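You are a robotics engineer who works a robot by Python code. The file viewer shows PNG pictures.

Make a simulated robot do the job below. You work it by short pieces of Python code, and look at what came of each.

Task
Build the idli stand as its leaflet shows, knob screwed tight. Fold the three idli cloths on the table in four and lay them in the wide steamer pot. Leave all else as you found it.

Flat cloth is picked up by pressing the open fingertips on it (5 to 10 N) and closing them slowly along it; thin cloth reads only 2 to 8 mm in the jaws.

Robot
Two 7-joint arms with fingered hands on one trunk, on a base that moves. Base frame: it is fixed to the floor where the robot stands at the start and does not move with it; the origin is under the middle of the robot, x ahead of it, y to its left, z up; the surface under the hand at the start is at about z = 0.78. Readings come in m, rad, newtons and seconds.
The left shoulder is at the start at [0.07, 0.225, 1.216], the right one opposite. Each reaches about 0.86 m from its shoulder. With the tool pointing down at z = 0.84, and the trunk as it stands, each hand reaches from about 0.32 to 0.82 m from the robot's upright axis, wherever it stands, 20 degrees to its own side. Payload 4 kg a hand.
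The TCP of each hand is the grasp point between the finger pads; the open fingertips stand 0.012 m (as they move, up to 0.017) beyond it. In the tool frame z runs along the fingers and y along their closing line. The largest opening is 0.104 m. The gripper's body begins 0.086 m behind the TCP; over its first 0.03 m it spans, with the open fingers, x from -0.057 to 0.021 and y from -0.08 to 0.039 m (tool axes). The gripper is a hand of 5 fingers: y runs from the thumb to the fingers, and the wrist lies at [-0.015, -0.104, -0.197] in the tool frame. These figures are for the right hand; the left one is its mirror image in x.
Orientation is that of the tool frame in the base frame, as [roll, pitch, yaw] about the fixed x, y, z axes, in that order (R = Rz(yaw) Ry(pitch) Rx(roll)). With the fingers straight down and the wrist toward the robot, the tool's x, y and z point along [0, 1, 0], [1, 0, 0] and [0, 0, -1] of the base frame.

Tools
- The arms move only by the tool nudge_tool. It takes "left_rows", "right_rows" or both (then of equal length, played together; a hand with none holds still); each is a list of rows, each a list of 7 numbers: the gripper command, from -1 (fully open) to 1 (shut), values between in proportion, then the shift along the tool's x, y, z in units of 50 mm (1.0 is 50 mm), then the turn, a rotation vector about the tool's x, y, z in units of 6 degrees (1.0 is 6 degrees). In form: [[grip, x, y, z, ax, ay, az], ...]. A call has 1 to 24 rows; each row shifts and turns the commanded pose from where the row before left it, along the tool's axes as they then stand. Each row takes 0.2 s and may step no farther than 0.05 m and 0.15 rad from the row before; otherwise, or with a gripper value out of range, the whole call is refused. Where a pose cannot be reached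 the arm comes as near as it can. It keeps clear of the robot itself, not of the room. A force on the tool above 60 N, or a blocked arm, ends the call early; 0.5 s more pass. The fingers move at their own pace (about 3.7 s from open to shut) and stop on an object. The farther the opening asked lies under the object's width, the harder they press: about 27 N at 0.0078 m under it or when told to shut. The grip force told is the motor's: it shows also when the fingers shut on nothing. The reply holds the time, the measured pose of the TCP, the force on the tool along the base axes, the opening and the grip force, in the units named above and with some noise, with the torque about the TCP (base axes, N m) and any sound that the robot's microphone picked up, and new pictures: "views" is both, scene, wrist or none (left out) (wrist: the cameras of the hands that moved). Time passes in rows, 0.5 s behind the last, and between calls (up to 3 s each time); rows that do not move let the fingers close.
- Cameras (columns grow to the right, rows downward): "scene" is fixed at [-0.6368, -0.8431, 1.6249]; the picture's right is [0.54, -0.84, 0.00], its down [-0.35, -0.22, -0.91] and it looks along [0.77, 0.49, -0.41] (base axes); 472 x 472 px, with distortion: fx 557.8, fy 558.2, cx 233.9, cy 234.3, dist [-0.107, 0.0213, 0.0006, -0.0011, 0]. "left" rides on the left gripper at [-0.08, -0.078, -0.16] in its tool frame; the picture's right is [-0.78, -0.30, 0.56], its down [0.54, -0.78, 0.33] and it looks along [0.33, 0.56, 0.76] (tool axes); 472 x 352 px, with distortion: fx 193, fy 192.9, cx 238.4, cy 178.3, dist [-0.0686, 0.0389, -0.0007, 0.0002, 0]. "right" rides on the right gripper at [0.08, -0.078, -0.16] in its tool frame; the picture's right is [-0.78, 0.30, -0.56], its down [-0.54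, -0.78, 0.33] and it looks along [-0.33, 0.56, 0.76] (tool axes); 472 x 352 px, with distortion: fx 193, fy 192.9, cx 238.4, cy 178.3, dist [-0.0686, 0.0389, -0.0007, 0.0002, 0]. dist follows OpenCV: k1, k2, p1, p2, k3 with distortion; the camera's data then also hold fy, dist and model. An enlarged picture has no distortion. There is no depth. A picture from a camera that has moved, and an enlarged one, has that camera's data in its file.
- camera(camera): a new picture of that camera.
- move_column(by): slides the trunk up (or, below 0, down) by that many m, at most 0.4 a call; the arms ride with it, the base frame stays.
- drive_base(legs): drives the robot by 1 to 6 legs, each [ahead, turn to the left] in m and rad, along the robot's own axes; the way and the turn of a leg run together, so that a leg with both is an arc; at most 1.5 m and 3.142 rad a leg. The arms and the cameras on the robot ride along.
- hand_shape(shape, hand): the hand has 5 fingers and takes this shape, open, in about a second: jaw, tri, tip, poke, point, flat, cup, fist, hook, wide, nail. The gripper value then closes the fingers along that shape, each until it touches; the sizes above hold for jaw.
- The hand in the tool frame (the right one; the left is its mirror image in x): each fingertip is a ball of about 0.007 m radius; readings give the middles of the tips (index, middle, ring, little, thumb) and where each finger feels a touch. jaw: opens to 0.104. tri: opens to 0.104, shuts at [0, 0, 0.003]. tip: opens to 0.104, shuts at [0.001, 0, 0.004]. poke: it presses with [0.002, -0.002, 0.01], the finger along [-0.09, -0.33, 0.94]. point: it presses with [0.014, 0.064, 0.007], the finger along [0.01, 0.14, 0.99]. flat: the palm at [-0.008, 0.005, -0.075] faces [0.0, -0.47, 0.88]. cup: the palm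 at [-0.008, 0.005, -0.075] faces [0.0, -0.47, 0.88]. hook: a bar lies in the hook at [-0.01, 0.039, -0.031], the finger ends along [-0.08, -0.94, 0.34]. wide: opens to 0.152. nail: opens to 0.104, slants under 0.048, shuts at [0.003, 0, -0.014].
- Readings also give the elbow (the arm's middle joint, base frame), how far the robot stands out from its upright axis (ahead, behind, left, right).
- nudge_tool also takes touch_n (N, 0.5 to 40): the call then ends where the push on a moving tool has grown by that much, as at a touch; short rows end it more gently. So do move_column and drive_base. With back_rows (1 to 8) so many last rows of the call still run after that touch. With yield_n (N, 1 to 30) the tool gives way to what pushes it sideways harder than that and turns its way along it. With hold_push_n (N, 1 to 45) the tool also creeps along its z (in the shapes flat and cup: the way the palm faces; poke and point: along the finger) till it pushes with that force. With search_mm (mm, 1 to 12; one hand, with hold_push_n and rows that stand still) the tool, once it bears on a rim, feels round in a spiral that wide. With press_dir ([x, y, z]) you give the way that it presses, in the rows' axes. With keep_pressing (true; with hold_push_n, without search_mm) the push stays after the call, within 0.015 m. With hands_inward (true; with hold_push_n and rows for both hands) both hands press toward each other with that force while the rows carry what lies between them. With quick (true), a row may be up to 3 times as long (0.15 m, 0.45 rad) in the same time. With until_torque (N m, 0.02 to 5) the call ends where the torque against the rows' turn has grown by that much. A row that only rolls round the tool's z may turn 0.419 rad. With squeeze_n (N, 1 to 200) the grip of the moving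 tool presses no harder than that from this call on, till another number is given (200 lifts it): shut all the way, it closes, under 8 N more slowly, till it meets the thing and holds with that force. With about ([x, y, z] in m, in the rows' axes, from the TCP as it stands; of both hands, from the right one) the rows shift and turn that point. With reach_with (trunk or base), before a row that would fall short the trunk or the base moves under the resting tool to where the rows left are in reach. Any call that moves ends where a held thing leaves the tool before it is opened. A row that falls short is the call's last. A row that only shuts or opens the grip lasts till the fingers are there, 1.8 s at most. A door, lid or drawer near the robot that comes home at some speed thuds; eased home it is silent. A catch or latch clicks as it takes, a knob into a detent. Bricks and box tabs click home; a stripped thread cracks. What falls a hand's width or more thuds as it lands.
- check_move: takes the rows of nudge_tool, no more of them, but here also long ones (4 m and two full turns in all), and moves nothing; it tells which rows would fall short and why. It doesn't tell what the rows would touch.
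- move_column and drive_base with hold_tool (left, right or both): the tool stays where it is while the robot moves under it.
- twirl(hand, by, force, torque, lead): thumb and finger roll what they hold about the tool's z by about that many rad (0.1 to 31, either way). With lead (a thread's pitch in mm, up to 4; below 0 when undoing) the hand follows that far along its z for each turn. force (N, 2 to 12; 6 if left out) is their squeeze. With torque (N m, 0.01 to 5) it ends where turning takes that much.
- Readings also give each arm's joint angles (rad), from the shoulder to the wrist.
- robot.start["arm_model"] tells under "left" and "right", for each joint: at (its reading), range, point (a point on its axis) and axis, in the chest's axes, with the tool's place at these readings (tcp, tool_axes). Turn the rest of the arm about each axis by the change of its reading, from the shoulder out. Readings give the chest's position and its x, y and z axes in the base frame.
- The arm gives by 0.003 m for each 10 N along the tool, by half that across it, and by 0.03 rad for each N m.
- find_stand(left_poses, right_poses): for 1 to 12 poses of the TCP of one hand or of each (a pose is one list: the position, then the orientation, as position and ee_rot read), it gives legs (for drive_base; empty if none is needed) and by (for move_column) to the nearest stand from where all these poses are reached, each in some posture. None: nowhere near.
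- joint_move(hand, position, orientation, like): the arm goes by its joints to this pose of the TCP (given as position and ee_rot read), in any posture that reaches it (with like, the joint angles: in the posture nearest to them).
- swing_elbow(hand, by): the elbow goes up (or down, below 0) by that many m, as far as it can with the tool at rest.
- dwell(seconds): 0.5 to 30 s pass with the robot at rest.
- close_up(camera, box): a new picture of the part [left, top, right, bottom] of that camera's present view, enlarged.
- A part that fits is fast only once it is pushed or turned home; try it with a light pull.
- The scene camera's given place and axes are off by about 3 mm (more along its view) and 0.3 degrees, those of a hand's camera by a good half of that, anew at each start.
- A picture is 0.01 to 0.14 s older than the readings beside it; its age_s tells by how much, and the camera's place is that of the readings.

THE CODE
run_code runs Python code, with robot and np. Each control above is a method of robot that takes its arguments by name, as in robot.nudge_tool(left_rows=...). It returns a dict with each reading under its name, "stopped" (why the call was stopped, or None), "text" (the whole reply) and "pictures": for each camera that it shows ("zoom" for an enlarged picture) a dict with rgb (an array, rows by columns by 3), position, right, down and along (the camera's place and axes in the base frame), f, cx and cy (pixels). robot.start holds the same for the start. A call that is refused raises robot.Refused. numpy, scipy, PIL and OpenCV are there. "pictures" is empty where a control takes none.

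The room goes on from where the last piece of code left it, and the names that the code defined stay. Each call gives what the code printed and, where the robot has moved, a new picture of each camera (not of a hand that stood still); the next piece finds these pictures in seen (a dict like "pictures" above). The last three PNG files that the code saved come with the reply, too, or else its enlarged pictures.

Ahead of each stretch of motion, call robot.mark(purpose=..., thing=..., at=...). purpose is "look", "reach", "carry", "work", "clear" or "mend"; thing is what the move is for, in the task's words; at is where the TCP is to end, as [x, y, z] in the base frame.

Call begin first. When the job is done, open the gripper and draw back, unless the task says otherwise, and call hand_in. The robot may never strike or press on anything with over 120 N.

Request:
begin()

```text
The code runs in /workdir/runs/start0.
time_s: 0.0
left_position: [0.4412, 0.0028, 0.9512]
left_ee_rot: [-3.142, 0.0, 1.571]
left_contact_force: [0.0, 0.0, 0.0]
left_torque: [0.0, 0.0, 0.0]
left_opening: 0.1036
left_finger_force: 0.1
left_shape: jaw
left_fingertips: [[-0.0061, 0.0579, 0.0032], [0.0106, 0.0589, 0.0038], [0.0276, 0.06, 0.0003], [0.0436, 0.0568, -0.019], [-0.0002, -0.0597, 0.0016]]
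left_joint angles: [0.475, 0.003, -0.789, 2.135, -0.131, -2.007, 0.724]
left_elbow: [0.233, 0.212, 0.929]
right_position: [0.3321, -0.3862, 0.9969]
right_ee_rot: [-3.141, -0.002, 1.573]
right_contact_force: [0.0, 0.0, 0.0]
right_torque: [0.0, 0.0, 0.0]
right_opening: 0.1036
right_finger_force: 0.0
right_shape: jaw
right_fingertips: [[0.0055, 0.0583, 0.0032], [-0.0107, 0.0591, 0.0045], [-0.0284, 0.059, -0.0002], [-0.0429, 0.058, -0.019], [0.0009, -0.0588, 0.0023]]
right_joint angles: [0.33, 2.253, -0.866, 2.51, 0.75, -0.361, 1.288]
right_elbow: [0.019, -0.491, 1.406]
trunk travel left (down, up): [-0.711, 0.229]
robot x, y, heading: [0.0019, -0.0034, -0.0]
stands out: [0.52, 0.27, 0.31, 0.57]
chest position: [0.0001, -0.0002, 1.2159]
chest axes: [[1.0, 0.0, -0.0001], [0.0, 1.0, 0.0002], [0.0001, -0.0002, 1.0]]
at 0 s; pictures: scene, right, left
```

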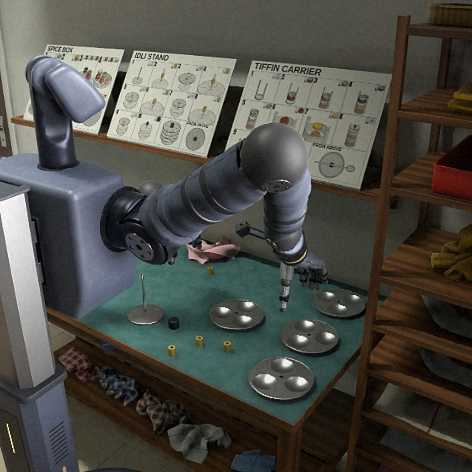

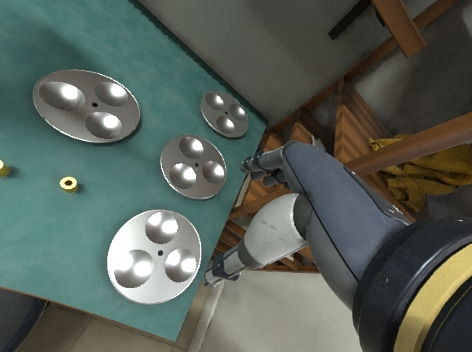

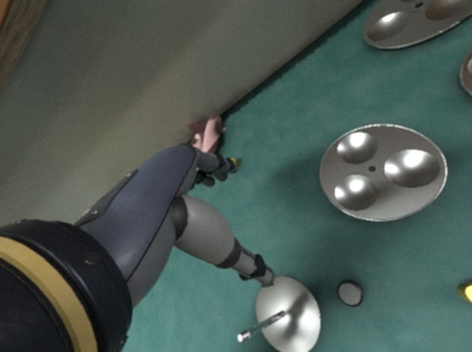

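```python
import json
print({k:(v if k not in ('pictures','text','arm_model') else None) for k,v in robot.start.items()})
print(json.dumps(robot.start['arm_model'],default=lambda o:np.asarray(o).tolist()))
r=robot.close_up(camera='scene',box=[105,45,240,165])
from PIL import Image
print(r['pictures'].keys(), r['pictures']['zoom']['rgb'].shape)
```

```text
{'stopped': None, 'text': None, 'time_s': 0.0, 'left_position': [0.4412, 0.0028, 0.9512], 'left_ee_rot': [-3.142, 0.0, 1.571], 'left_contact_force': [0.0, 0.0, 0.0], 'left_torque': [0.0, 0.0, 0.0], 'left_opening': 0.1036, 'left_finger_force': 0.1, 'left_shape': 'jaw', 'left_fingertips': [[-0.0061, 0.0579, 0.0032], [0.0106, 0.0589, 0.0038], [0.0276, 0.06, 0.0003], [0.0436, 0.0568, -0.019], [-0.0002, -0.0597, 0.0016]], 'left_joint angles': [0.475, 0.003, -0.789, 2.135, -0.131, -2.007, 0.724], 'left_elbow': [0.233, 0.212, 0.929], 'right_position': [0.3321, -0.3862, 0.9969], 'right_ee_rot': [-3.141, -0.002, 1.573], 'right_contact_force': [0.0, 0.0, 0.0], 'right_torque': [0.0, 0.0, 0.0], 'right_opening': 0.1036, 'right_finger_force': 0.0, 'right_shape': 'jaw', 'right_fingertips': [[0.0055, 0.0583, 0.0032], [-0.0107, 0.0591, 0.0045], [-0.0284, 0.059, -0.0002], [-0.0429, 0.058, -0.019], [0.0009, -0.0588, 0.0023]], 'right_joint angles': [0.33, 2.253, -0.866, 2.51, 0.75, -0.361, 1.288], 'right_elbow': [0.019, -0.491, 1.406], 'trunk travel left (down, up)': [-0.711, 0.229], 'robot x, y, heading': [0.0019, -0.0034, -0.0], 'stands out': [0.52, 0.27, 0.31, 0.57], 'chest position': [0.0001, -0.0002, 1.2159], 'chest axes': [[1.0, 0.0, -0.0001], [0.0, 1.0, 0.0002], [0.0001, -0.0002, 1.0]], 'pictures': None, 'arm_model': None}
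{"left": {"at": [0.47456, 0.00297, -0.78837, 2.13489, -0.13142, -2.008, 0.72501], "range": [[-1.15192, 2.96706], [-0.40143, 2.56563], [-2.56563, 2.56563], [0.03491, 2.51327], [-2.86234, 2.86234], [-2.00713, 2.00713], [-3.00197, 3.00197]], "point": [[0.0699, 0.1552, 0.0], [0.0699, 0.2252, 0.0], [0.1151, 0.2255, -0.088], [0.2332, 0.2119, -0.2871], [0.2761, 0.1448, -0.2246], [0.3364, 0.0182, -0.0673], [0.3696, 0.0182, -0.1112]], "axis": [[0.0, -1.0, 0.0002], [0.8895, 0.0001, 0.457], [-0.457, -0.0028, 0.8895], [-0.6299, -0.7051, -0.3258], [-0.2863, 0.6007, -0.7464], [-0.5298, -0.7484, -0.3991], [-0.6021, 0.0004, 0.7985]], "slides": [false, false, false, false, false, false, false], "tcp": [0.4409, 0.0031, -0.2645], "tool_axes": [[0.0003, 1.0, -0.0002], [1.0, -0.0003, 0.0003], [0.0003, -0.0002, -1.0]]}, "right": {"at": [0.33039, 2.25392, -0.86533, 2.50996, 0.75032, -0.36216, 1.28875], "range": [[-1.15192, 2.96706], [-0.40143, 2.56563], [-2.56563, 2.56563], [0.03491, 2.51327], [-2.86234, 2.86234], [-2.00713, 2.00713], [-3.00197, 3.00197]], "point": [[0.0699, -0.1548, 0.0001], [0.0699, -0.2248, 0.0001], [0.0496, -0.3016, 0.0592], [0.0183, -0.4903, 0.1902], [0.0925, -0.4733, 0.1235], [0.2275, -0.4012, -0.0215], [0.2606, -0.4011, -0.0654]], "axis": [[0.0, -1.0, 0.0002], [-0.9459, -0.0001, -0.3246], [-0.2049, -0.7755, 0.5971], [0.5569, 0.4094, 0.7227], [0.6406, 0.3422, -0.6874], [0.7678, -0.2772, 0.5776], [0.6016, 0.0019, -0.7988]], "slides": [false, false, false, false, false, false, false], "tcp": [0.3319, -0.3858, -0.2187], "tool_axes": [[-0.002, 1.0, 0.0008], [1.0, 0.002, -0.0003], [-0.0003, 0.0008, -1.0]]}}
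dict_keys(['zoom']) (472, 472, 3)
at 0 s; pictures: 002_zoom.png
```

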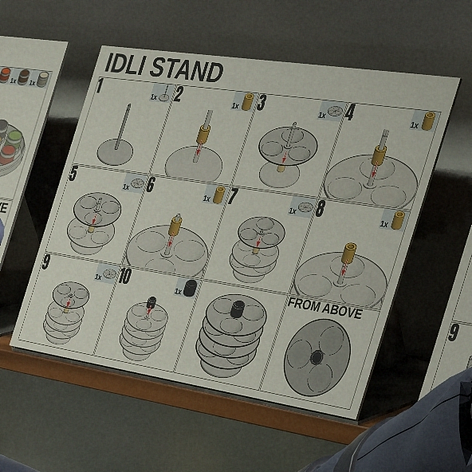

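```python
def zoom(cam,box,name,scale=2):
    r=robot.close_up(camera=cam,box=box)
    p=r['pictures']['zoom']
    im=Image.fromarray(p['rgb']); im=im.resize((im.width*scale,im.height*scale),Image.LANCZOS); im.save(name+'.png')
    return p
zoom('scene',[122,60,182,120],'a')
zoom('scene',[170,65,230,125],'b')
zoom('scene',[112,100,172,160],'c')
```

```text
at 0 s; pictures: a.png, b.png, c.png
```

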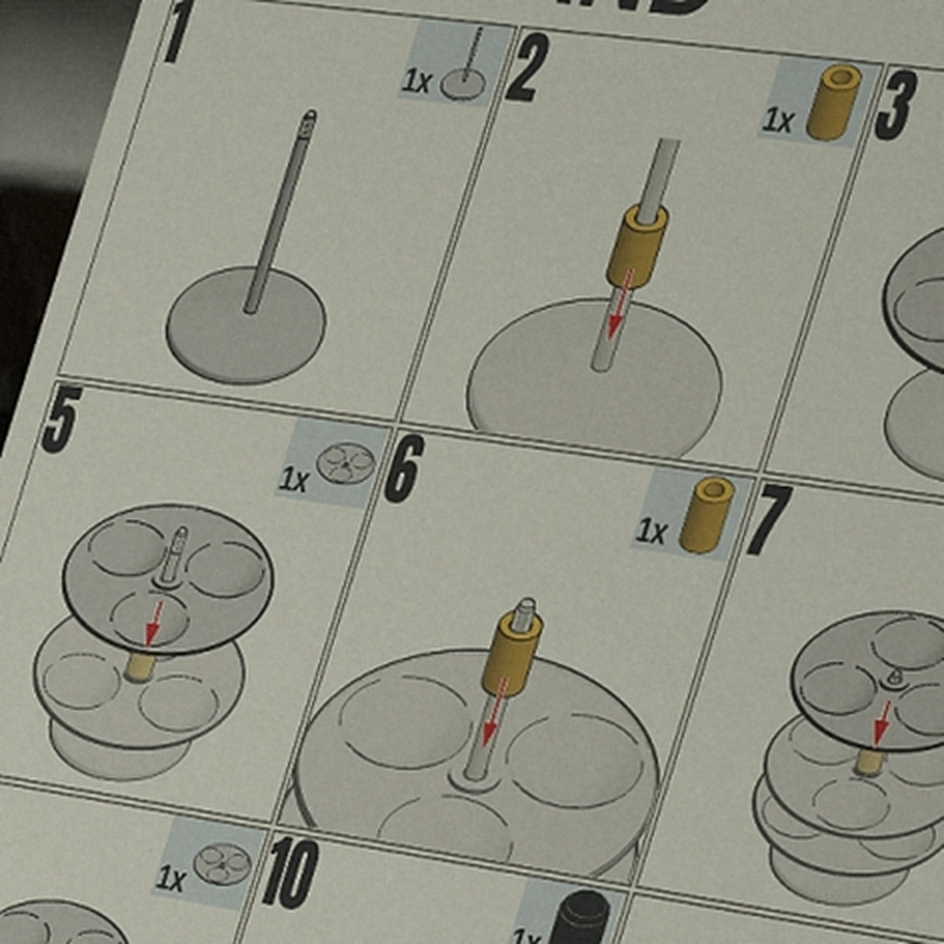

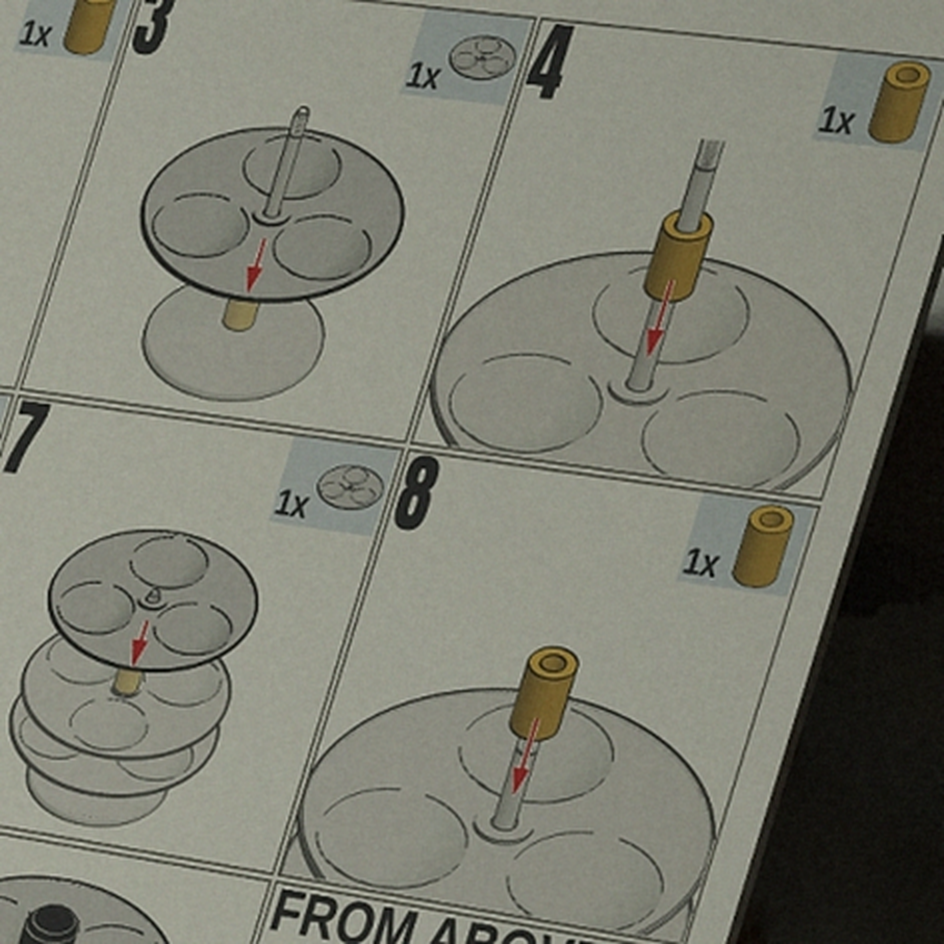

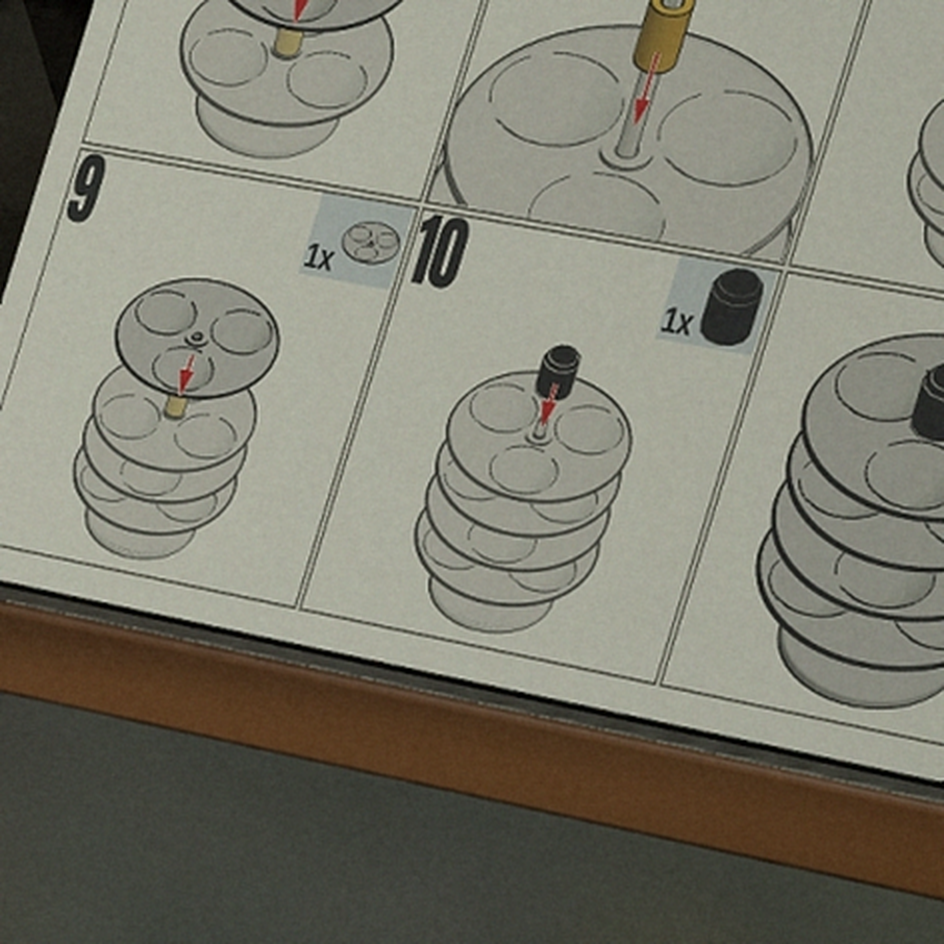

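```python
zoom('scene',[155,110,220,170],'a')
zoom('scene',[115,255,245,385],'b')
zoom('scene',[200,240,380,420],'c')
```

```text
at 0 s; pictures: a.png, b.png, c.png
```

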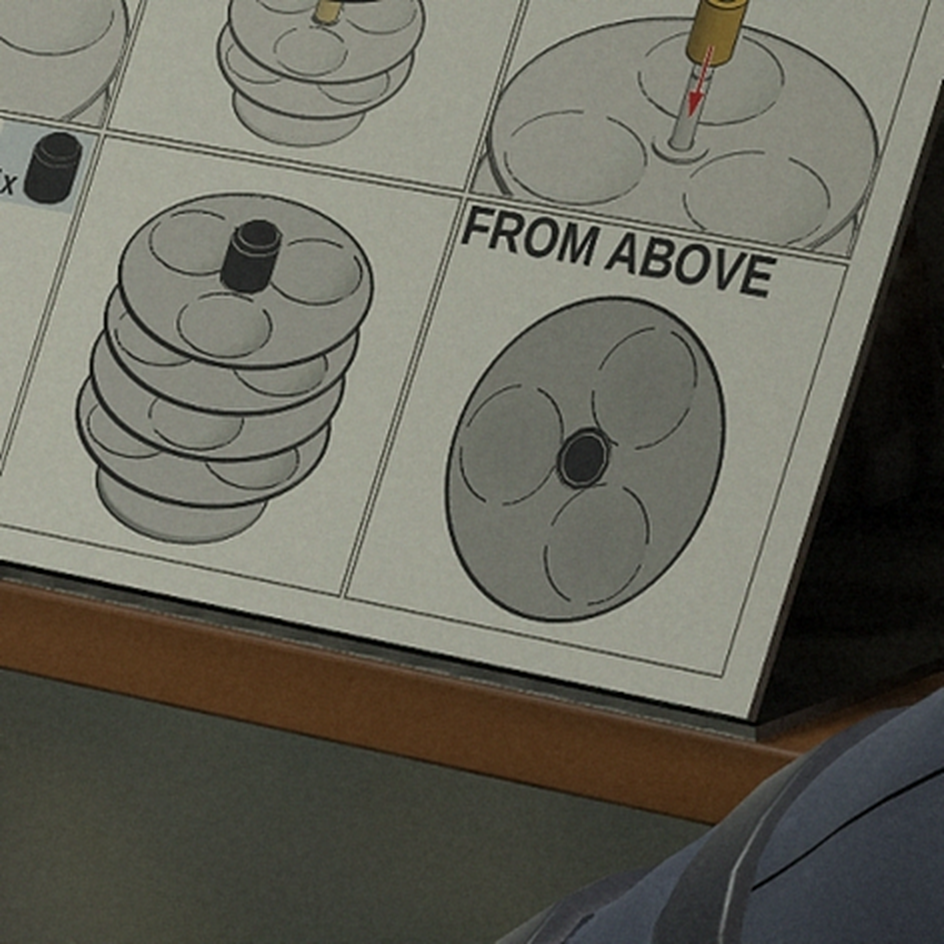

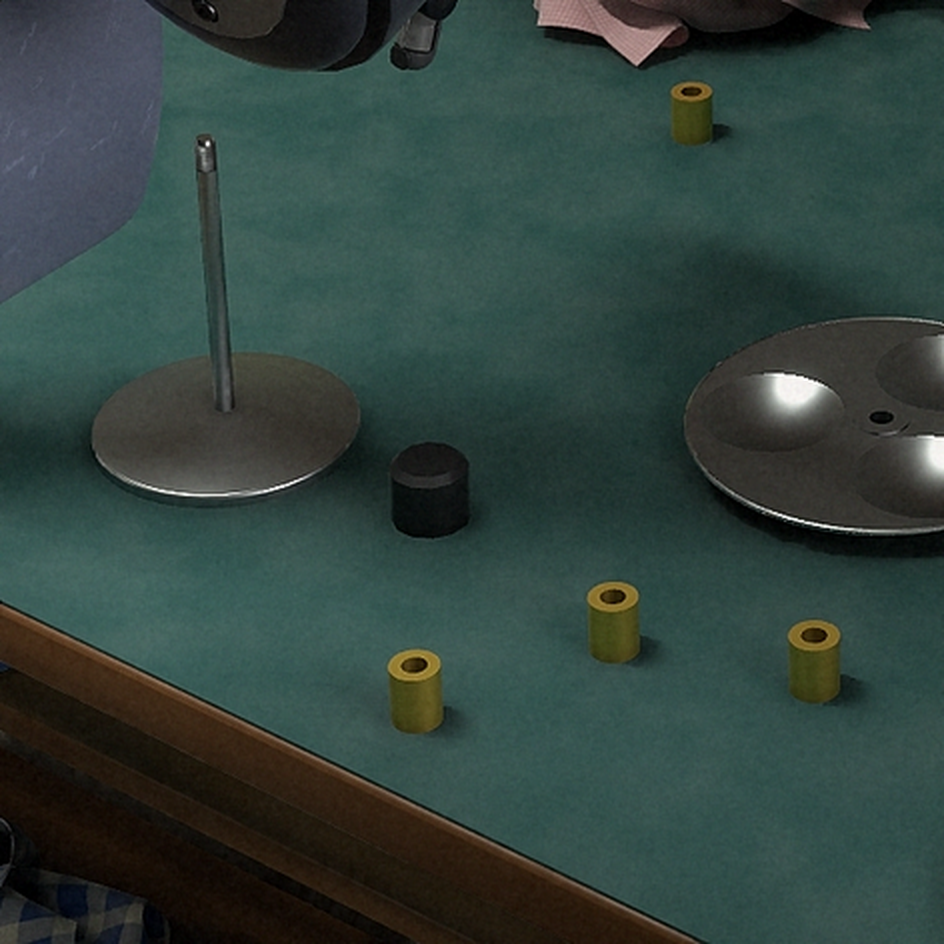

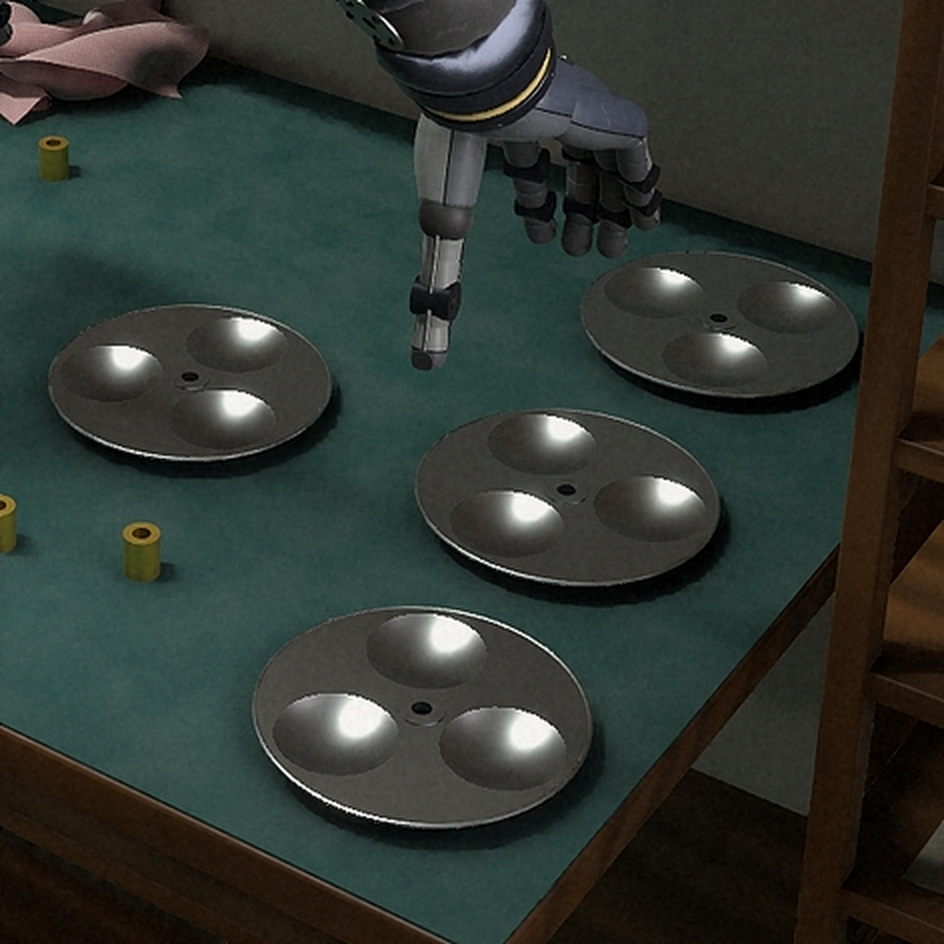

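```python
r=robot.camera(camera='scene'); Image.fromarray(r['pictures']['scene']['rgb']).resize((1180,1180),Image.LANCZOS).save('a.png')
zoom('scene',[0,100,236,336],'b')
zoom('left',[0,0,472,352],'c')
```

```text
at 0 s; pictures: a.png, b.png, c.png
```

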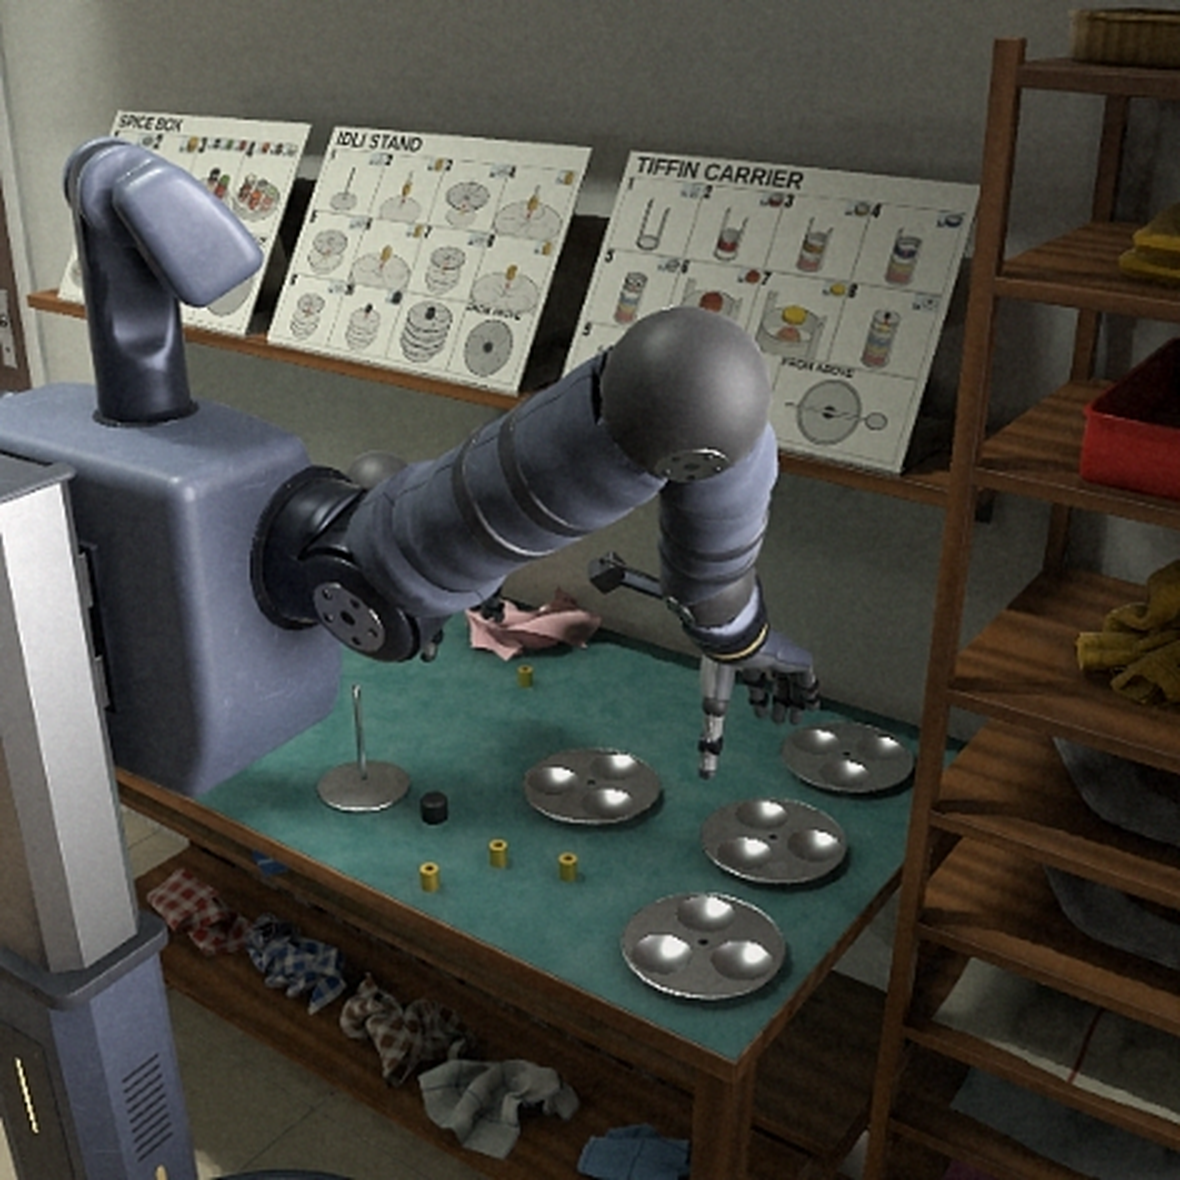

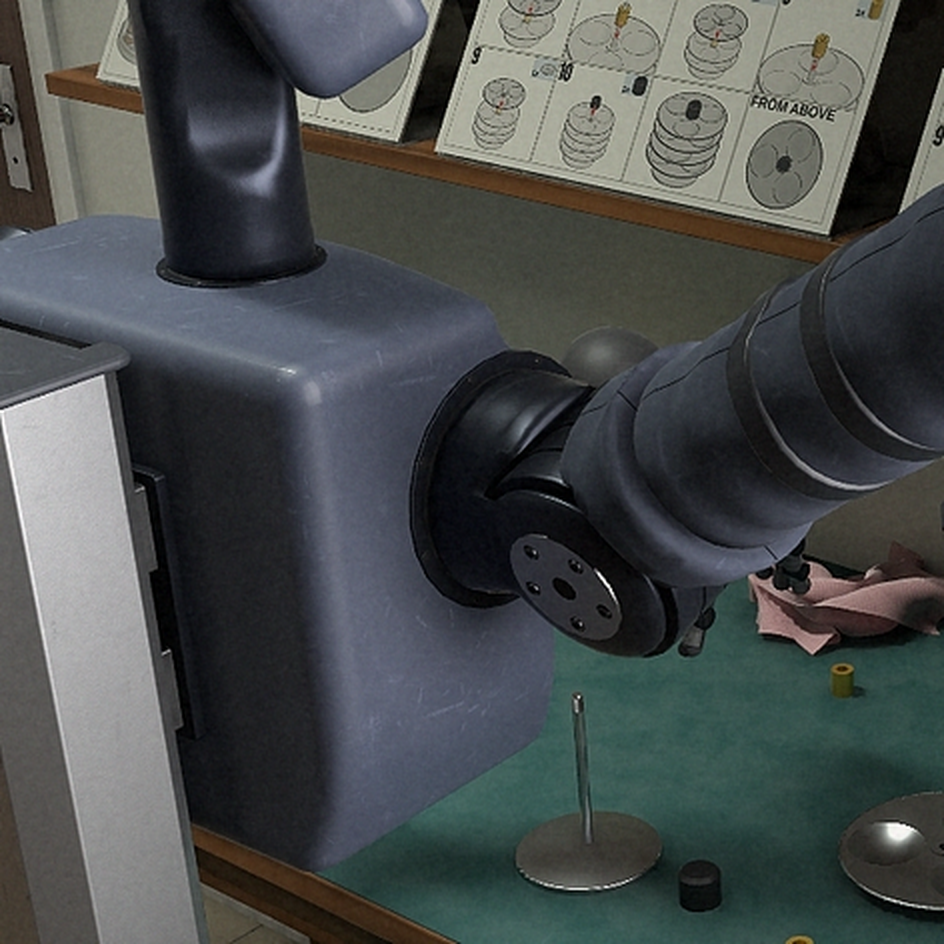

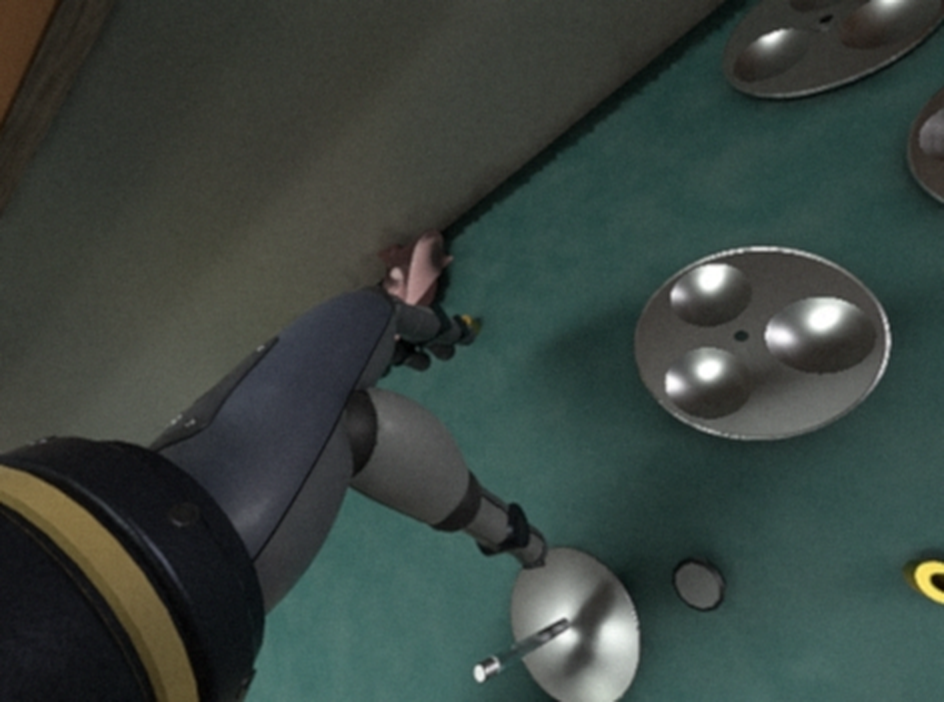

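```python
import cv2
from scipy.spatial.transform import Rotation as Rot
from scipy.optimize import least_squares
np.set_printoptions(precision=4,suppress=True,linewidth=160)
P0={c:robot.camera(camera=c)['pictures'][c] for c in ['scene','left','right']}
for c in P0: print(c,{k:v for k,v in P0[c].items() if k!='rgb'})
def camK(p):
    K=np.array([[p['f'],0,p['cx']],[0,p.get('fy',p['f']),p['cy']],[0,0,1.]])
    d=np.array(p.get('dist',[0,0,0,0,0]) if p.get('dist',None) is not None else [0]*5,float)
    R=np.array([p['right'],p['down'],p['along']],float)
    return K,d,R,np.array(p['position'],float)
def ray(p,uv):
    K,d,R,o=camK(p)
    uv=np.array(uv,float).reshape(-1,1,2)
    n=cv2.undistortPointsIter(uv,K,d,None,None,(cv2.TERM_CRITERIA_COUNT|cv2.TERM_CRITERIA_EPS,50,1e-9)).reshape(-1,2)
    v=np.c_[n,np.ones(len(n))]@R
    return o,v/np.linalg.norm(v,axis=1,keepdims=True)
def onz(p,uv,z):
    o,v=ray(p,uv); t=(z-o[2])/v[:,2]
    r=o+v*t[:,None]
    return r[0] if len(r)==1 else r
def proj(p,X):
    K,d,R,o=camK(p); X=np.array(X,float).reshape(-1,3)
    c=(X-o)@R.T
    uv,_=cv2.projectPoints(c,np.zeros(3),np.zeros(3),K,d)
    uv=uv.reshape(-1,2)
    return uv[0] if len(uv)==1 else uv
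def tri(obs):
    A=np.zeros((3,3));b=np.zeros(3)
    for p,uv in obs:
        o,v=ray(p,uv); v=v[0]; M=np.eye(3)-np.outer(v,v); A+=M;b+=M@o
    X=np.linalg.solve(A,b)
    return X,[np.round(proj(p,X)-np.array(uv),1).tolist() for p,uv in obs]
S=P0['scene']
for n,uv in dict(corner=(294,425),front=(48,308),back=(240,255),back2=(383,298),rightedge=(360,349),base=(145,314),knob=(174,327),s1=(172,354),s2=(199,345),s3=(227,350),s4=(210,273),p1=(237,313),p2=(309,335),p3=(281,377),p4=(339,302),pink=(213,255)).items():
    print(n,onz(S,uv,0.78))
print(tri([(S,(236.5,312.5)),(P0['left'],(372.5,168.5)),(P0['right'],(95,104))]))
print(tri([(S,(281.3,376.5)),(P0['right'],(160,253))]))
print(tri([(S,(309,334.5)),(P0['right'],(197,165))]))
print(tri([(S,(143,275)),(P0['left'],(240,338))]))
```

```text
scene {'position': array([-0.6368, -0.8431,  1.6249]), 'right': array([ 0.5364, -0.8439,  0.    ]), 'down': array([-0.3475, -0.2209, -0.9113]), 'along': array([ 0.7691,  0.4888, -0.4117]), 'f': 557.8, 'cx': 233.9, 'cy': 234.3, 'fy': 558.2, 'dist': array([-0.107 ,  0.0213,  0.0006, -0.0011,  0.    ]), 'model': 'radial', 'age_s': 0.03}
left {'position': array([ 0.3639, -0.0768,  1.1113]), 'right': array([-0.2958, -0.7761, -0.557 ]), 'down': array([-0.7762,  0.5351, -0.3333]), 'along': array([ 0.5567,  0.3337, -0.7607]), 'f': 193.0, 'cx': 238.4, 'cy': 178.3, 'fy': 192.9, 'dist': array([-0.0686,  0.0389, -0.0007,  0.0002,  0.    ]), 'model': 'radial', 'age_s': 0.029}
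right {'position': array([ 0.2537, -0.306 ,  1.1574]), 'right': array([ 0.2974, -0.7761,  0.5561]), 'down': array([-0.7756, -0.536 , -0.3333]), 'along': array([ 0.5567, -0.3323, -0.7613]), 'f': 193.0, 'cx': 238.4, 'cy': 178.3, 'fy': 192.9, 'dist': array([-0.0686,  0.0389, -0.0007,  0.0002,  0.    ]), 'model': 'radial', 'age_s': 0.048}
corner [ 0.1851 -0.4713  0.78  ]
front [0.221  0.3352 0.78  ]
back [0.8085 0.0509 0.78  ]
back2 [ 0.7923 -0.4579  0.78  ]
rightedge [ 0.5156 -0.4914  0.78  ]
base [0.35   0.0794 0.78  ]
knob [ 0.3427 -0.0292  0.78  ]
s1 [ 0.2444 -0.0995  0.78  ]
s2 [ 0.3122 -0.1341  0.78  ]
s3 [ 0.3328 -0.2063  0.78  ]
s4 [0.6477 0.0636 0.78  ]
p1 [ 0.4936 -0.1351  0.78  ]
p2 [ 0.5035 -0.3534  0.78  ]
p3 [ 0.3112 -0.3725  0.78  ]
p4 [ 0.7019 -0.3552  0.78  ]
pink [0.7593 0.1284 0.78  ]
(array([ 0.4711, -0.1453,  0.7971]), [[-0.6, -0.0], [-0.0, -0.6], [0.7, 0.4]])
(array([ 0.2958, -0.3792,  0.7944]), [[-0.6, 0.1], [1.0, -0.2]])
(array([ 0.4853, -0.3606,  0.7945]), [[-0.2, 0.1], [0.3, -0.1]])
(array([0.3436, 0.071 , 0.9107]), [[-0.5, -0.4], [1.4, -1.2]])
at 0 s; pictures: none, as the robot has not moved
```

```python
Z={}
Z['r_p3']=zoom('right',[100,202,210,312],'a')
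Z['s_p3']=zoom('scene',[242,338,322,418],'b')
Z['s_base']=zoom('scene',[115,262,195,342],'c')
for k,p in Z.items(): print(k,p['rgb'].shape,{a:b for a,b in p.items() if a!='rgb'})
```

```text
r_p3 (351, 472, 3) {'position': array([ 0.2537, -0.306 ,  1.1574]), 'right': array([ 0.2974, -0.7761,  0.5561]), 'down': array([-0.7756, -0.536 , -0.3333]), 'along': array([ 0.5567, -0.3323, -0.7613]), 'f': 592.1, 'cx': 498.4, 'cy': -73.0, 'age_s': 0.048}
s_p3 (472, 472, 3) {'position': array([-0.6368, -0.8431,  1.6249]), 'right': array([ 0.5364, -0.8439,  0.    ]), 'down': array([-0.3475, -0.2209, -0.9113]), 'along': array([ 0.7691,  0.4888, -0.4117]), 'f': 3205.9, 'cx': -44.4, 'cy': -597.8, 'age_s': 0.03}
s_base (472, 472, 3) {'position': array([-0.6368, -0.8431,  1.6249]), 'right': array([ 0.5364, -0.8439,  0.    ]), 'down': array([-0.3475, -0.2209, -0.9113]), 'along': array([ 0.7691,  0.4888, -0.4117]), 'f': 3252.8, 'cx': 698.7, 'cy': -161.2, 'age_s': 0.03}
at 0 s; pictures: a.png, b.png, c.png
```

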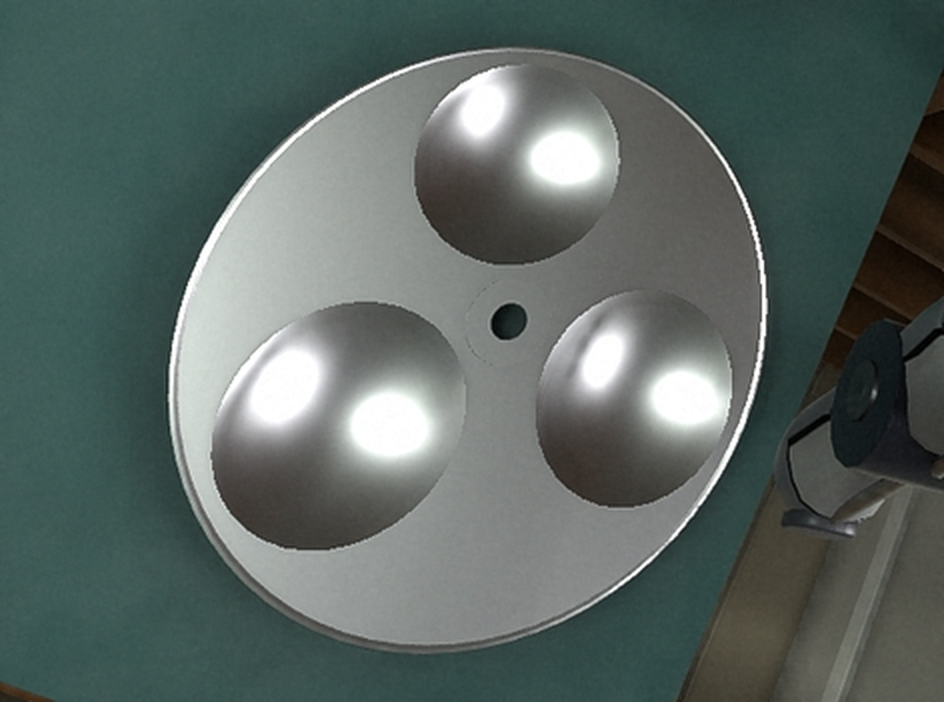

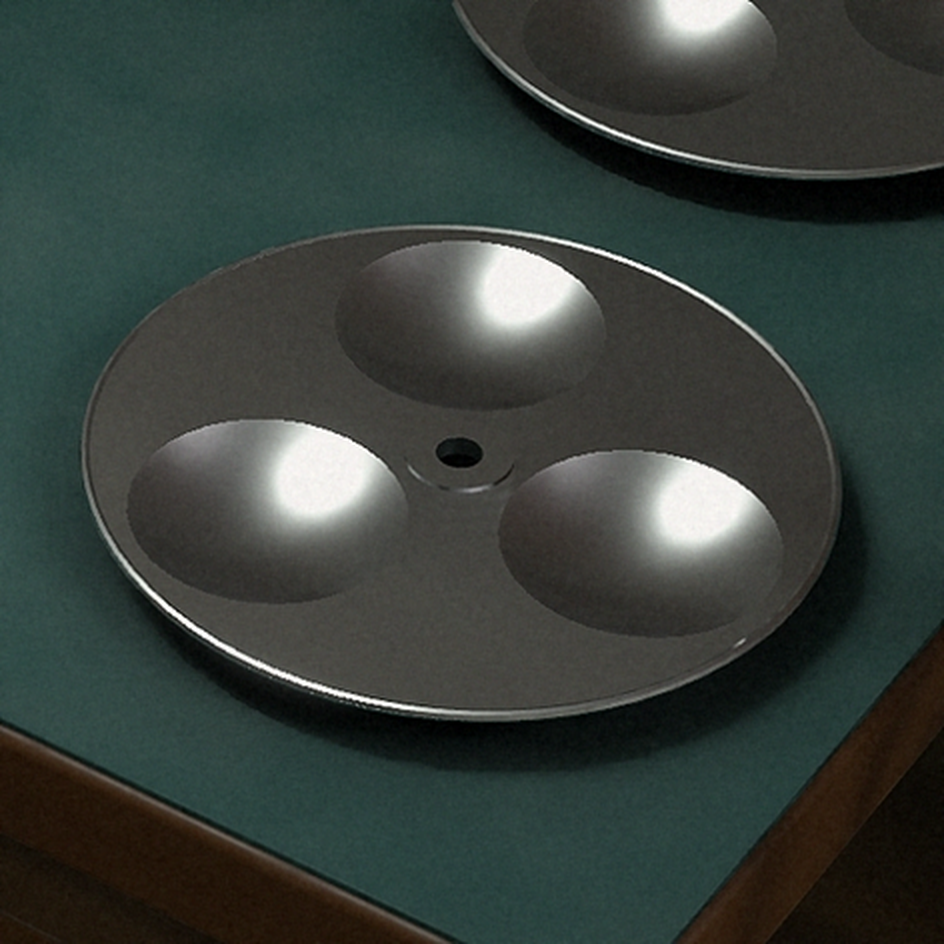

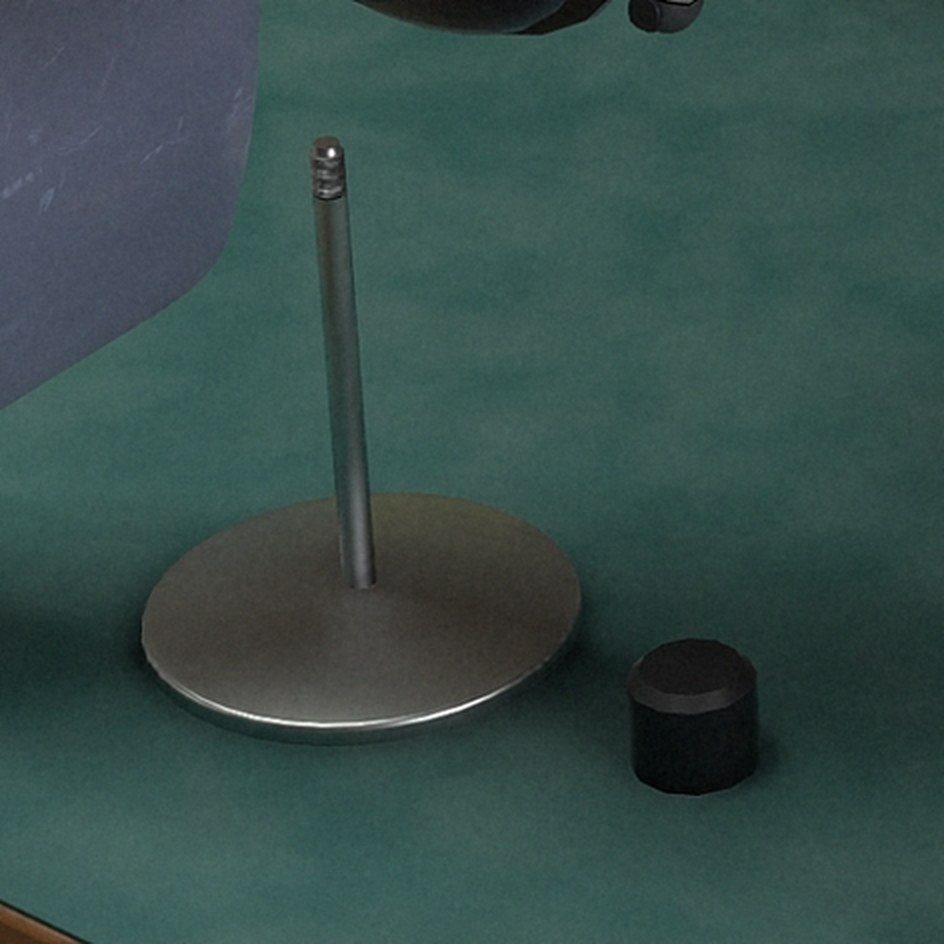

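```python
def h(uv,s=2): return (np.array(uv,float)+0.5)/s-0.5
def fitc(X):
    X=np.array(X)[:,:2]; A=np.c_[2*X,np.ones(len(X))]; c=np.linalg.lstsq(A,(X**2).sum(1),rcond=None)[0]
    r=np.sqrt(c[2]+c[0]**2+c[1]**2); return c[:2],r,np.std(np.linalg.norm(X-c[:2],axis=1))
X,e=tri([(Z['r_p3'],h((509,321))),(Z['s_p3'],h((459,452)))]);print('hole',X,e)
rim_r=h([(510,47),(768,305),(425,653),(168,385),(300,126),(700,124),(690,522),(240,577)])
rim_s=h([(440,224),(842,500),(490,722),(81,445),(200,637),(700,288)])
for z in [0.79,0.795,0.80]:
    print(z,fitc(onz(Z['r_p3'],rim_r,z)),fitc(onz(Z['s_p3'],rim_s,z)))
print('hole dia',np.linalg.norm(np.diff(onz(Z['s_p3'],h([(436,452),(483,452)]),0.797),axis=0)))
print('boss dia',np.linalg.norm(np.diff(onz(Z['s_p3'],h([(406,456),(515,456)]),0.797),axis=0)))
for c in [[(415,170),(620,160),(525,64),(510,264)],[(212,450),(466,400),(365,302),(310,550)],[(537,410),(732,390),(648,290),(620,507)]]:
    print('cup',fitc(onz(Z['r_p3'],h(c),0.795)))
b=h([(141,625),(581,595),(390,491),(340,727),(200,695),(520,680)])
print('base',fitc(onz(Z['s_base'],b,0.785)))
print('rod',np.linalg.norm(np.diff(onz(Z['s_base'],h([(342,582),(377,582)]),0.785),axis=0)),onz(Z['s_base'],h((359.5,581)),0.785))
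print('knob',np.linalg.norm(np.diff(onz(Z['s_base'],h([(628,690),(758,690)]),0.80),axis=0)))
Z['l_base']=zoom('left',[225,255,375,352],'a')
Z['s_sp']=zoom('scene',[160,310,240,390],'b')
Z['r_sp']=zoom('right',[0,130,100,210],'c')
```

```text
hole [ 0.296  -0.3792  0.794 ] [[2.0, -0.4], [-2.3, 0.5]]
0.79 (array([ 0.2955, -0.3792]), np.float64(0.07696693834480267), np.float64(0.00023293374753055485)) (array([ 0.2998, -0.379 ]), np.float64(0.0768468340778007), np.float64(0.0005092007135891445))
0.795 (array([ 0.295 , -0.3782]), np.float64(0.07591948409405597), np.float64(0.0002297637183044985)) (array([ 0.2942, -0.3818]), np.float64(0.07638661827903688), np.float64(0.0005061512423136484))
0.8 (array([ 0.2944, -0.3773]), np.float64(0.07487202984331214), np.float64(0.00022659368907844296)) (array([ 0.2886, -0.3845]), np.float64(0.07592640248027185), np.float64(0.0005031017710380492))
hole dia 0.00939667772322502
boss dia 0.02177312770196224
cup (array([ 0.3338, -0.3601]), np.float64(0.027878961068241986), np.float64(1.671844202007384e-05))
cup (array([ 0.2602, -0.3538]), np.float64(0.027858711857257974), np.float64(1.6049836385911794e-05))
cup (array([ 0.2915, -0.4206]), np.float64(0.02781062259899572), np.float64(6.391361248593938e-05))
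base (array([0.3471, 0.0741]), np.float64(0.05176059052915437), np.float64(0.0006137640355442565))
rod 0.008393559966172892 [0.3546 0.0821 0.785 ]
knob 0.029782313139591888
at 0 s; pictures: a.png, b.png, c.png
```

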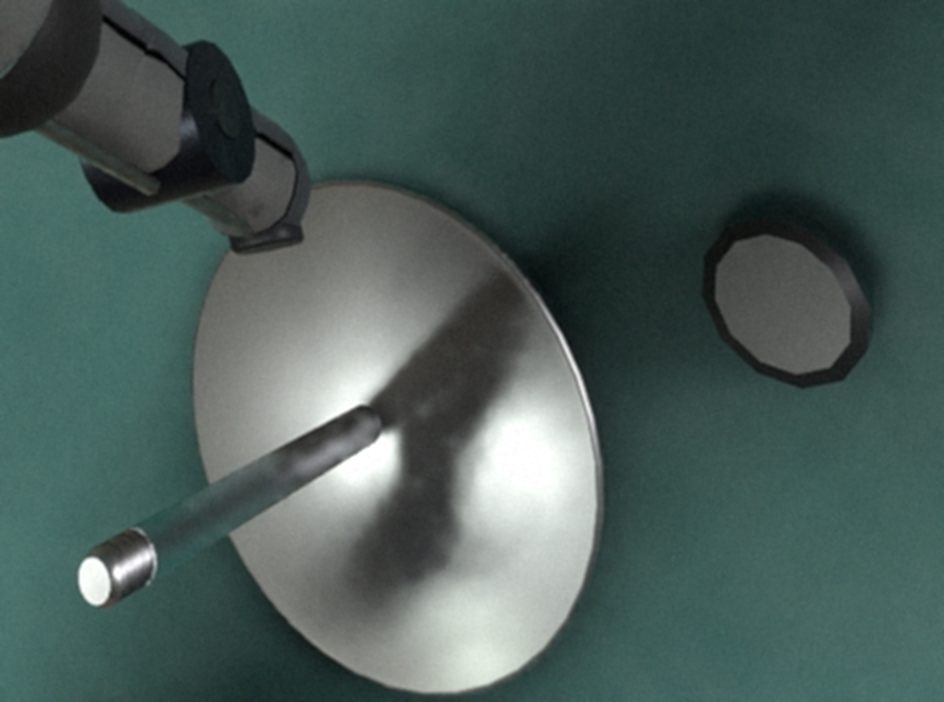

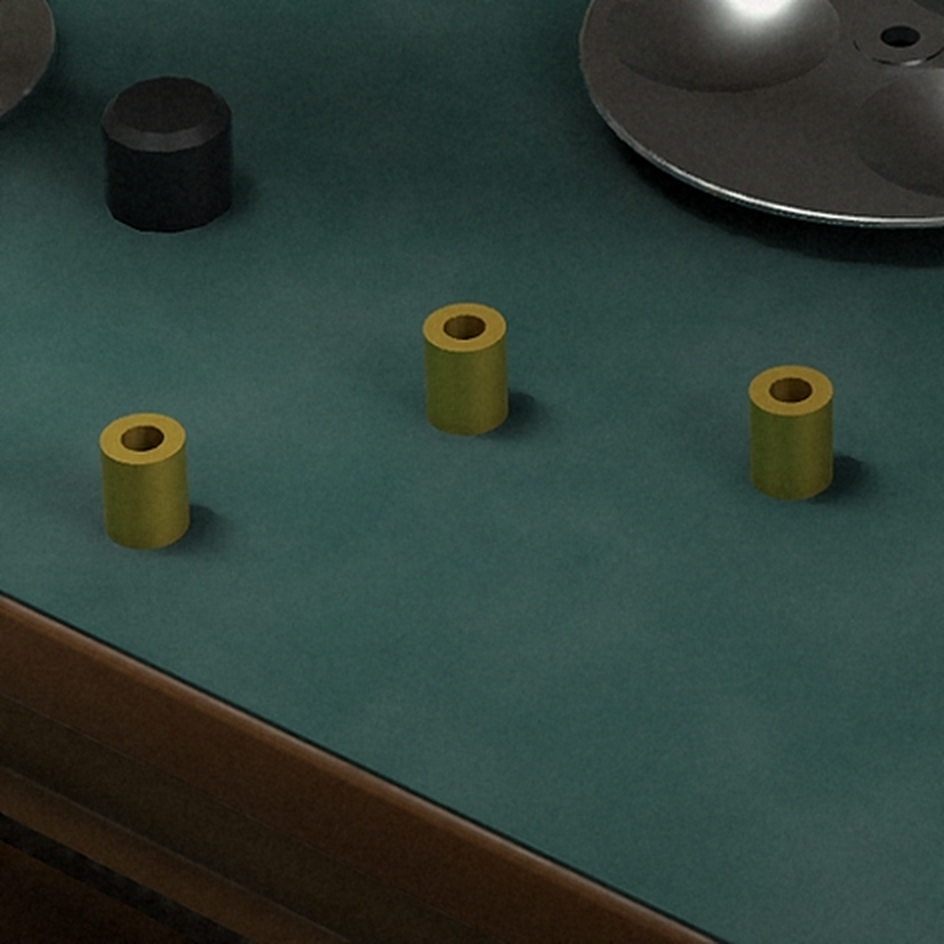

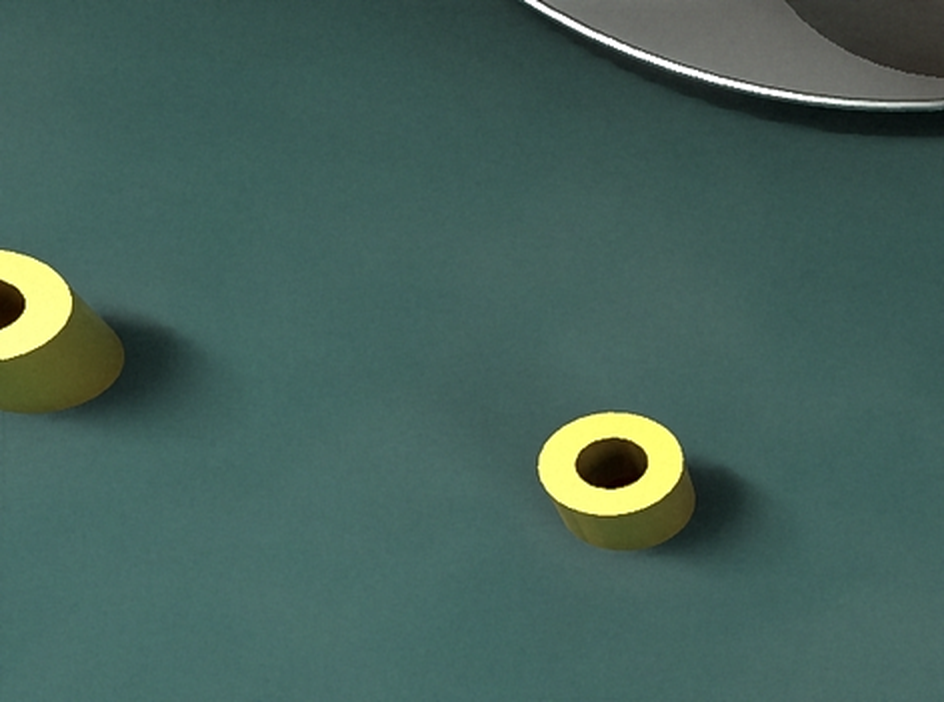

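```python
X,e=tri([(Z['l_base'],h((94,581))),(Z['s_base'],h((327,144)))]);print('rodtop',X,e)
X,e=tri([(Z['l_base'],h((364,422))),(Z['s_base'],h((359.5,579)))]);print('rodfoot',X,e)
X,e=tri([(Z['l_base'],h((783,304))),(Z['s_base'],h((693,667)))]);print('knobtop',X,e)
X,e=tri([(Z['r_sp'],h((611.5,463))),(Z['s_sp'],h((790.5,390)))]);print('s3top',X,e)
for n,uv in dict(s1=(142.5,438),s2=(464,327),s3=(790.5,390)).items(): print(n,onz(Z['s_sp'],h(uv),X[2]))
print('od',np.linalg.norm(np.diff(onz(Z['s_sp'],h([(749,390),(833,390)]),X[2]),axis=0)),'id',np.linalg.norm(np.diff(onz(Z['s_sp'],h([(769,390),(812,390)]),X[2]),axis=0)))
for z in [0.775,0.778,0.78]: print(z,onz(Z['s_sp'],h((792,473)),z))
zoom('scene',[265,245,340,320],'a')
zoom('right',[195,120,345,300],'b')
zoom('left',[150,120,300,300],'c')
```

```text
rodtop [0.3435 0.0717 0.9122] [[0.8, -0.7], [-0.3, -0.6]]
rodfoot [0.3441 0.0725 0.7945] [[0.3, -0.4], [-0.2, -0.3]]
knobtop [ 0.3412 -0.0296  0.807 ] [[1.2, -2.1], [-1.8, -0.4]]
s3top [ 0.3284 -0.2077  0.8041] [[6.1, 0.8], [-3.4, -0.8]]
s1 [ 0.2406 -0.1027  0.8041]
s2 [ 0.3102 -0.1366  0.8041]
s3 [ 0.3288 -0.2093  0.8041]
od 0.018027988853265793 id 0.009228613341552713
0.775 [ 0.3376 -0.2039  0.775 ]
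0.778 [ 0.3341 -0.2061  0.778 ]
0.78 [ 0.3318 -0.2076  0.78  ]
at 0 s; pictures: a.png, b.png, c.png
```

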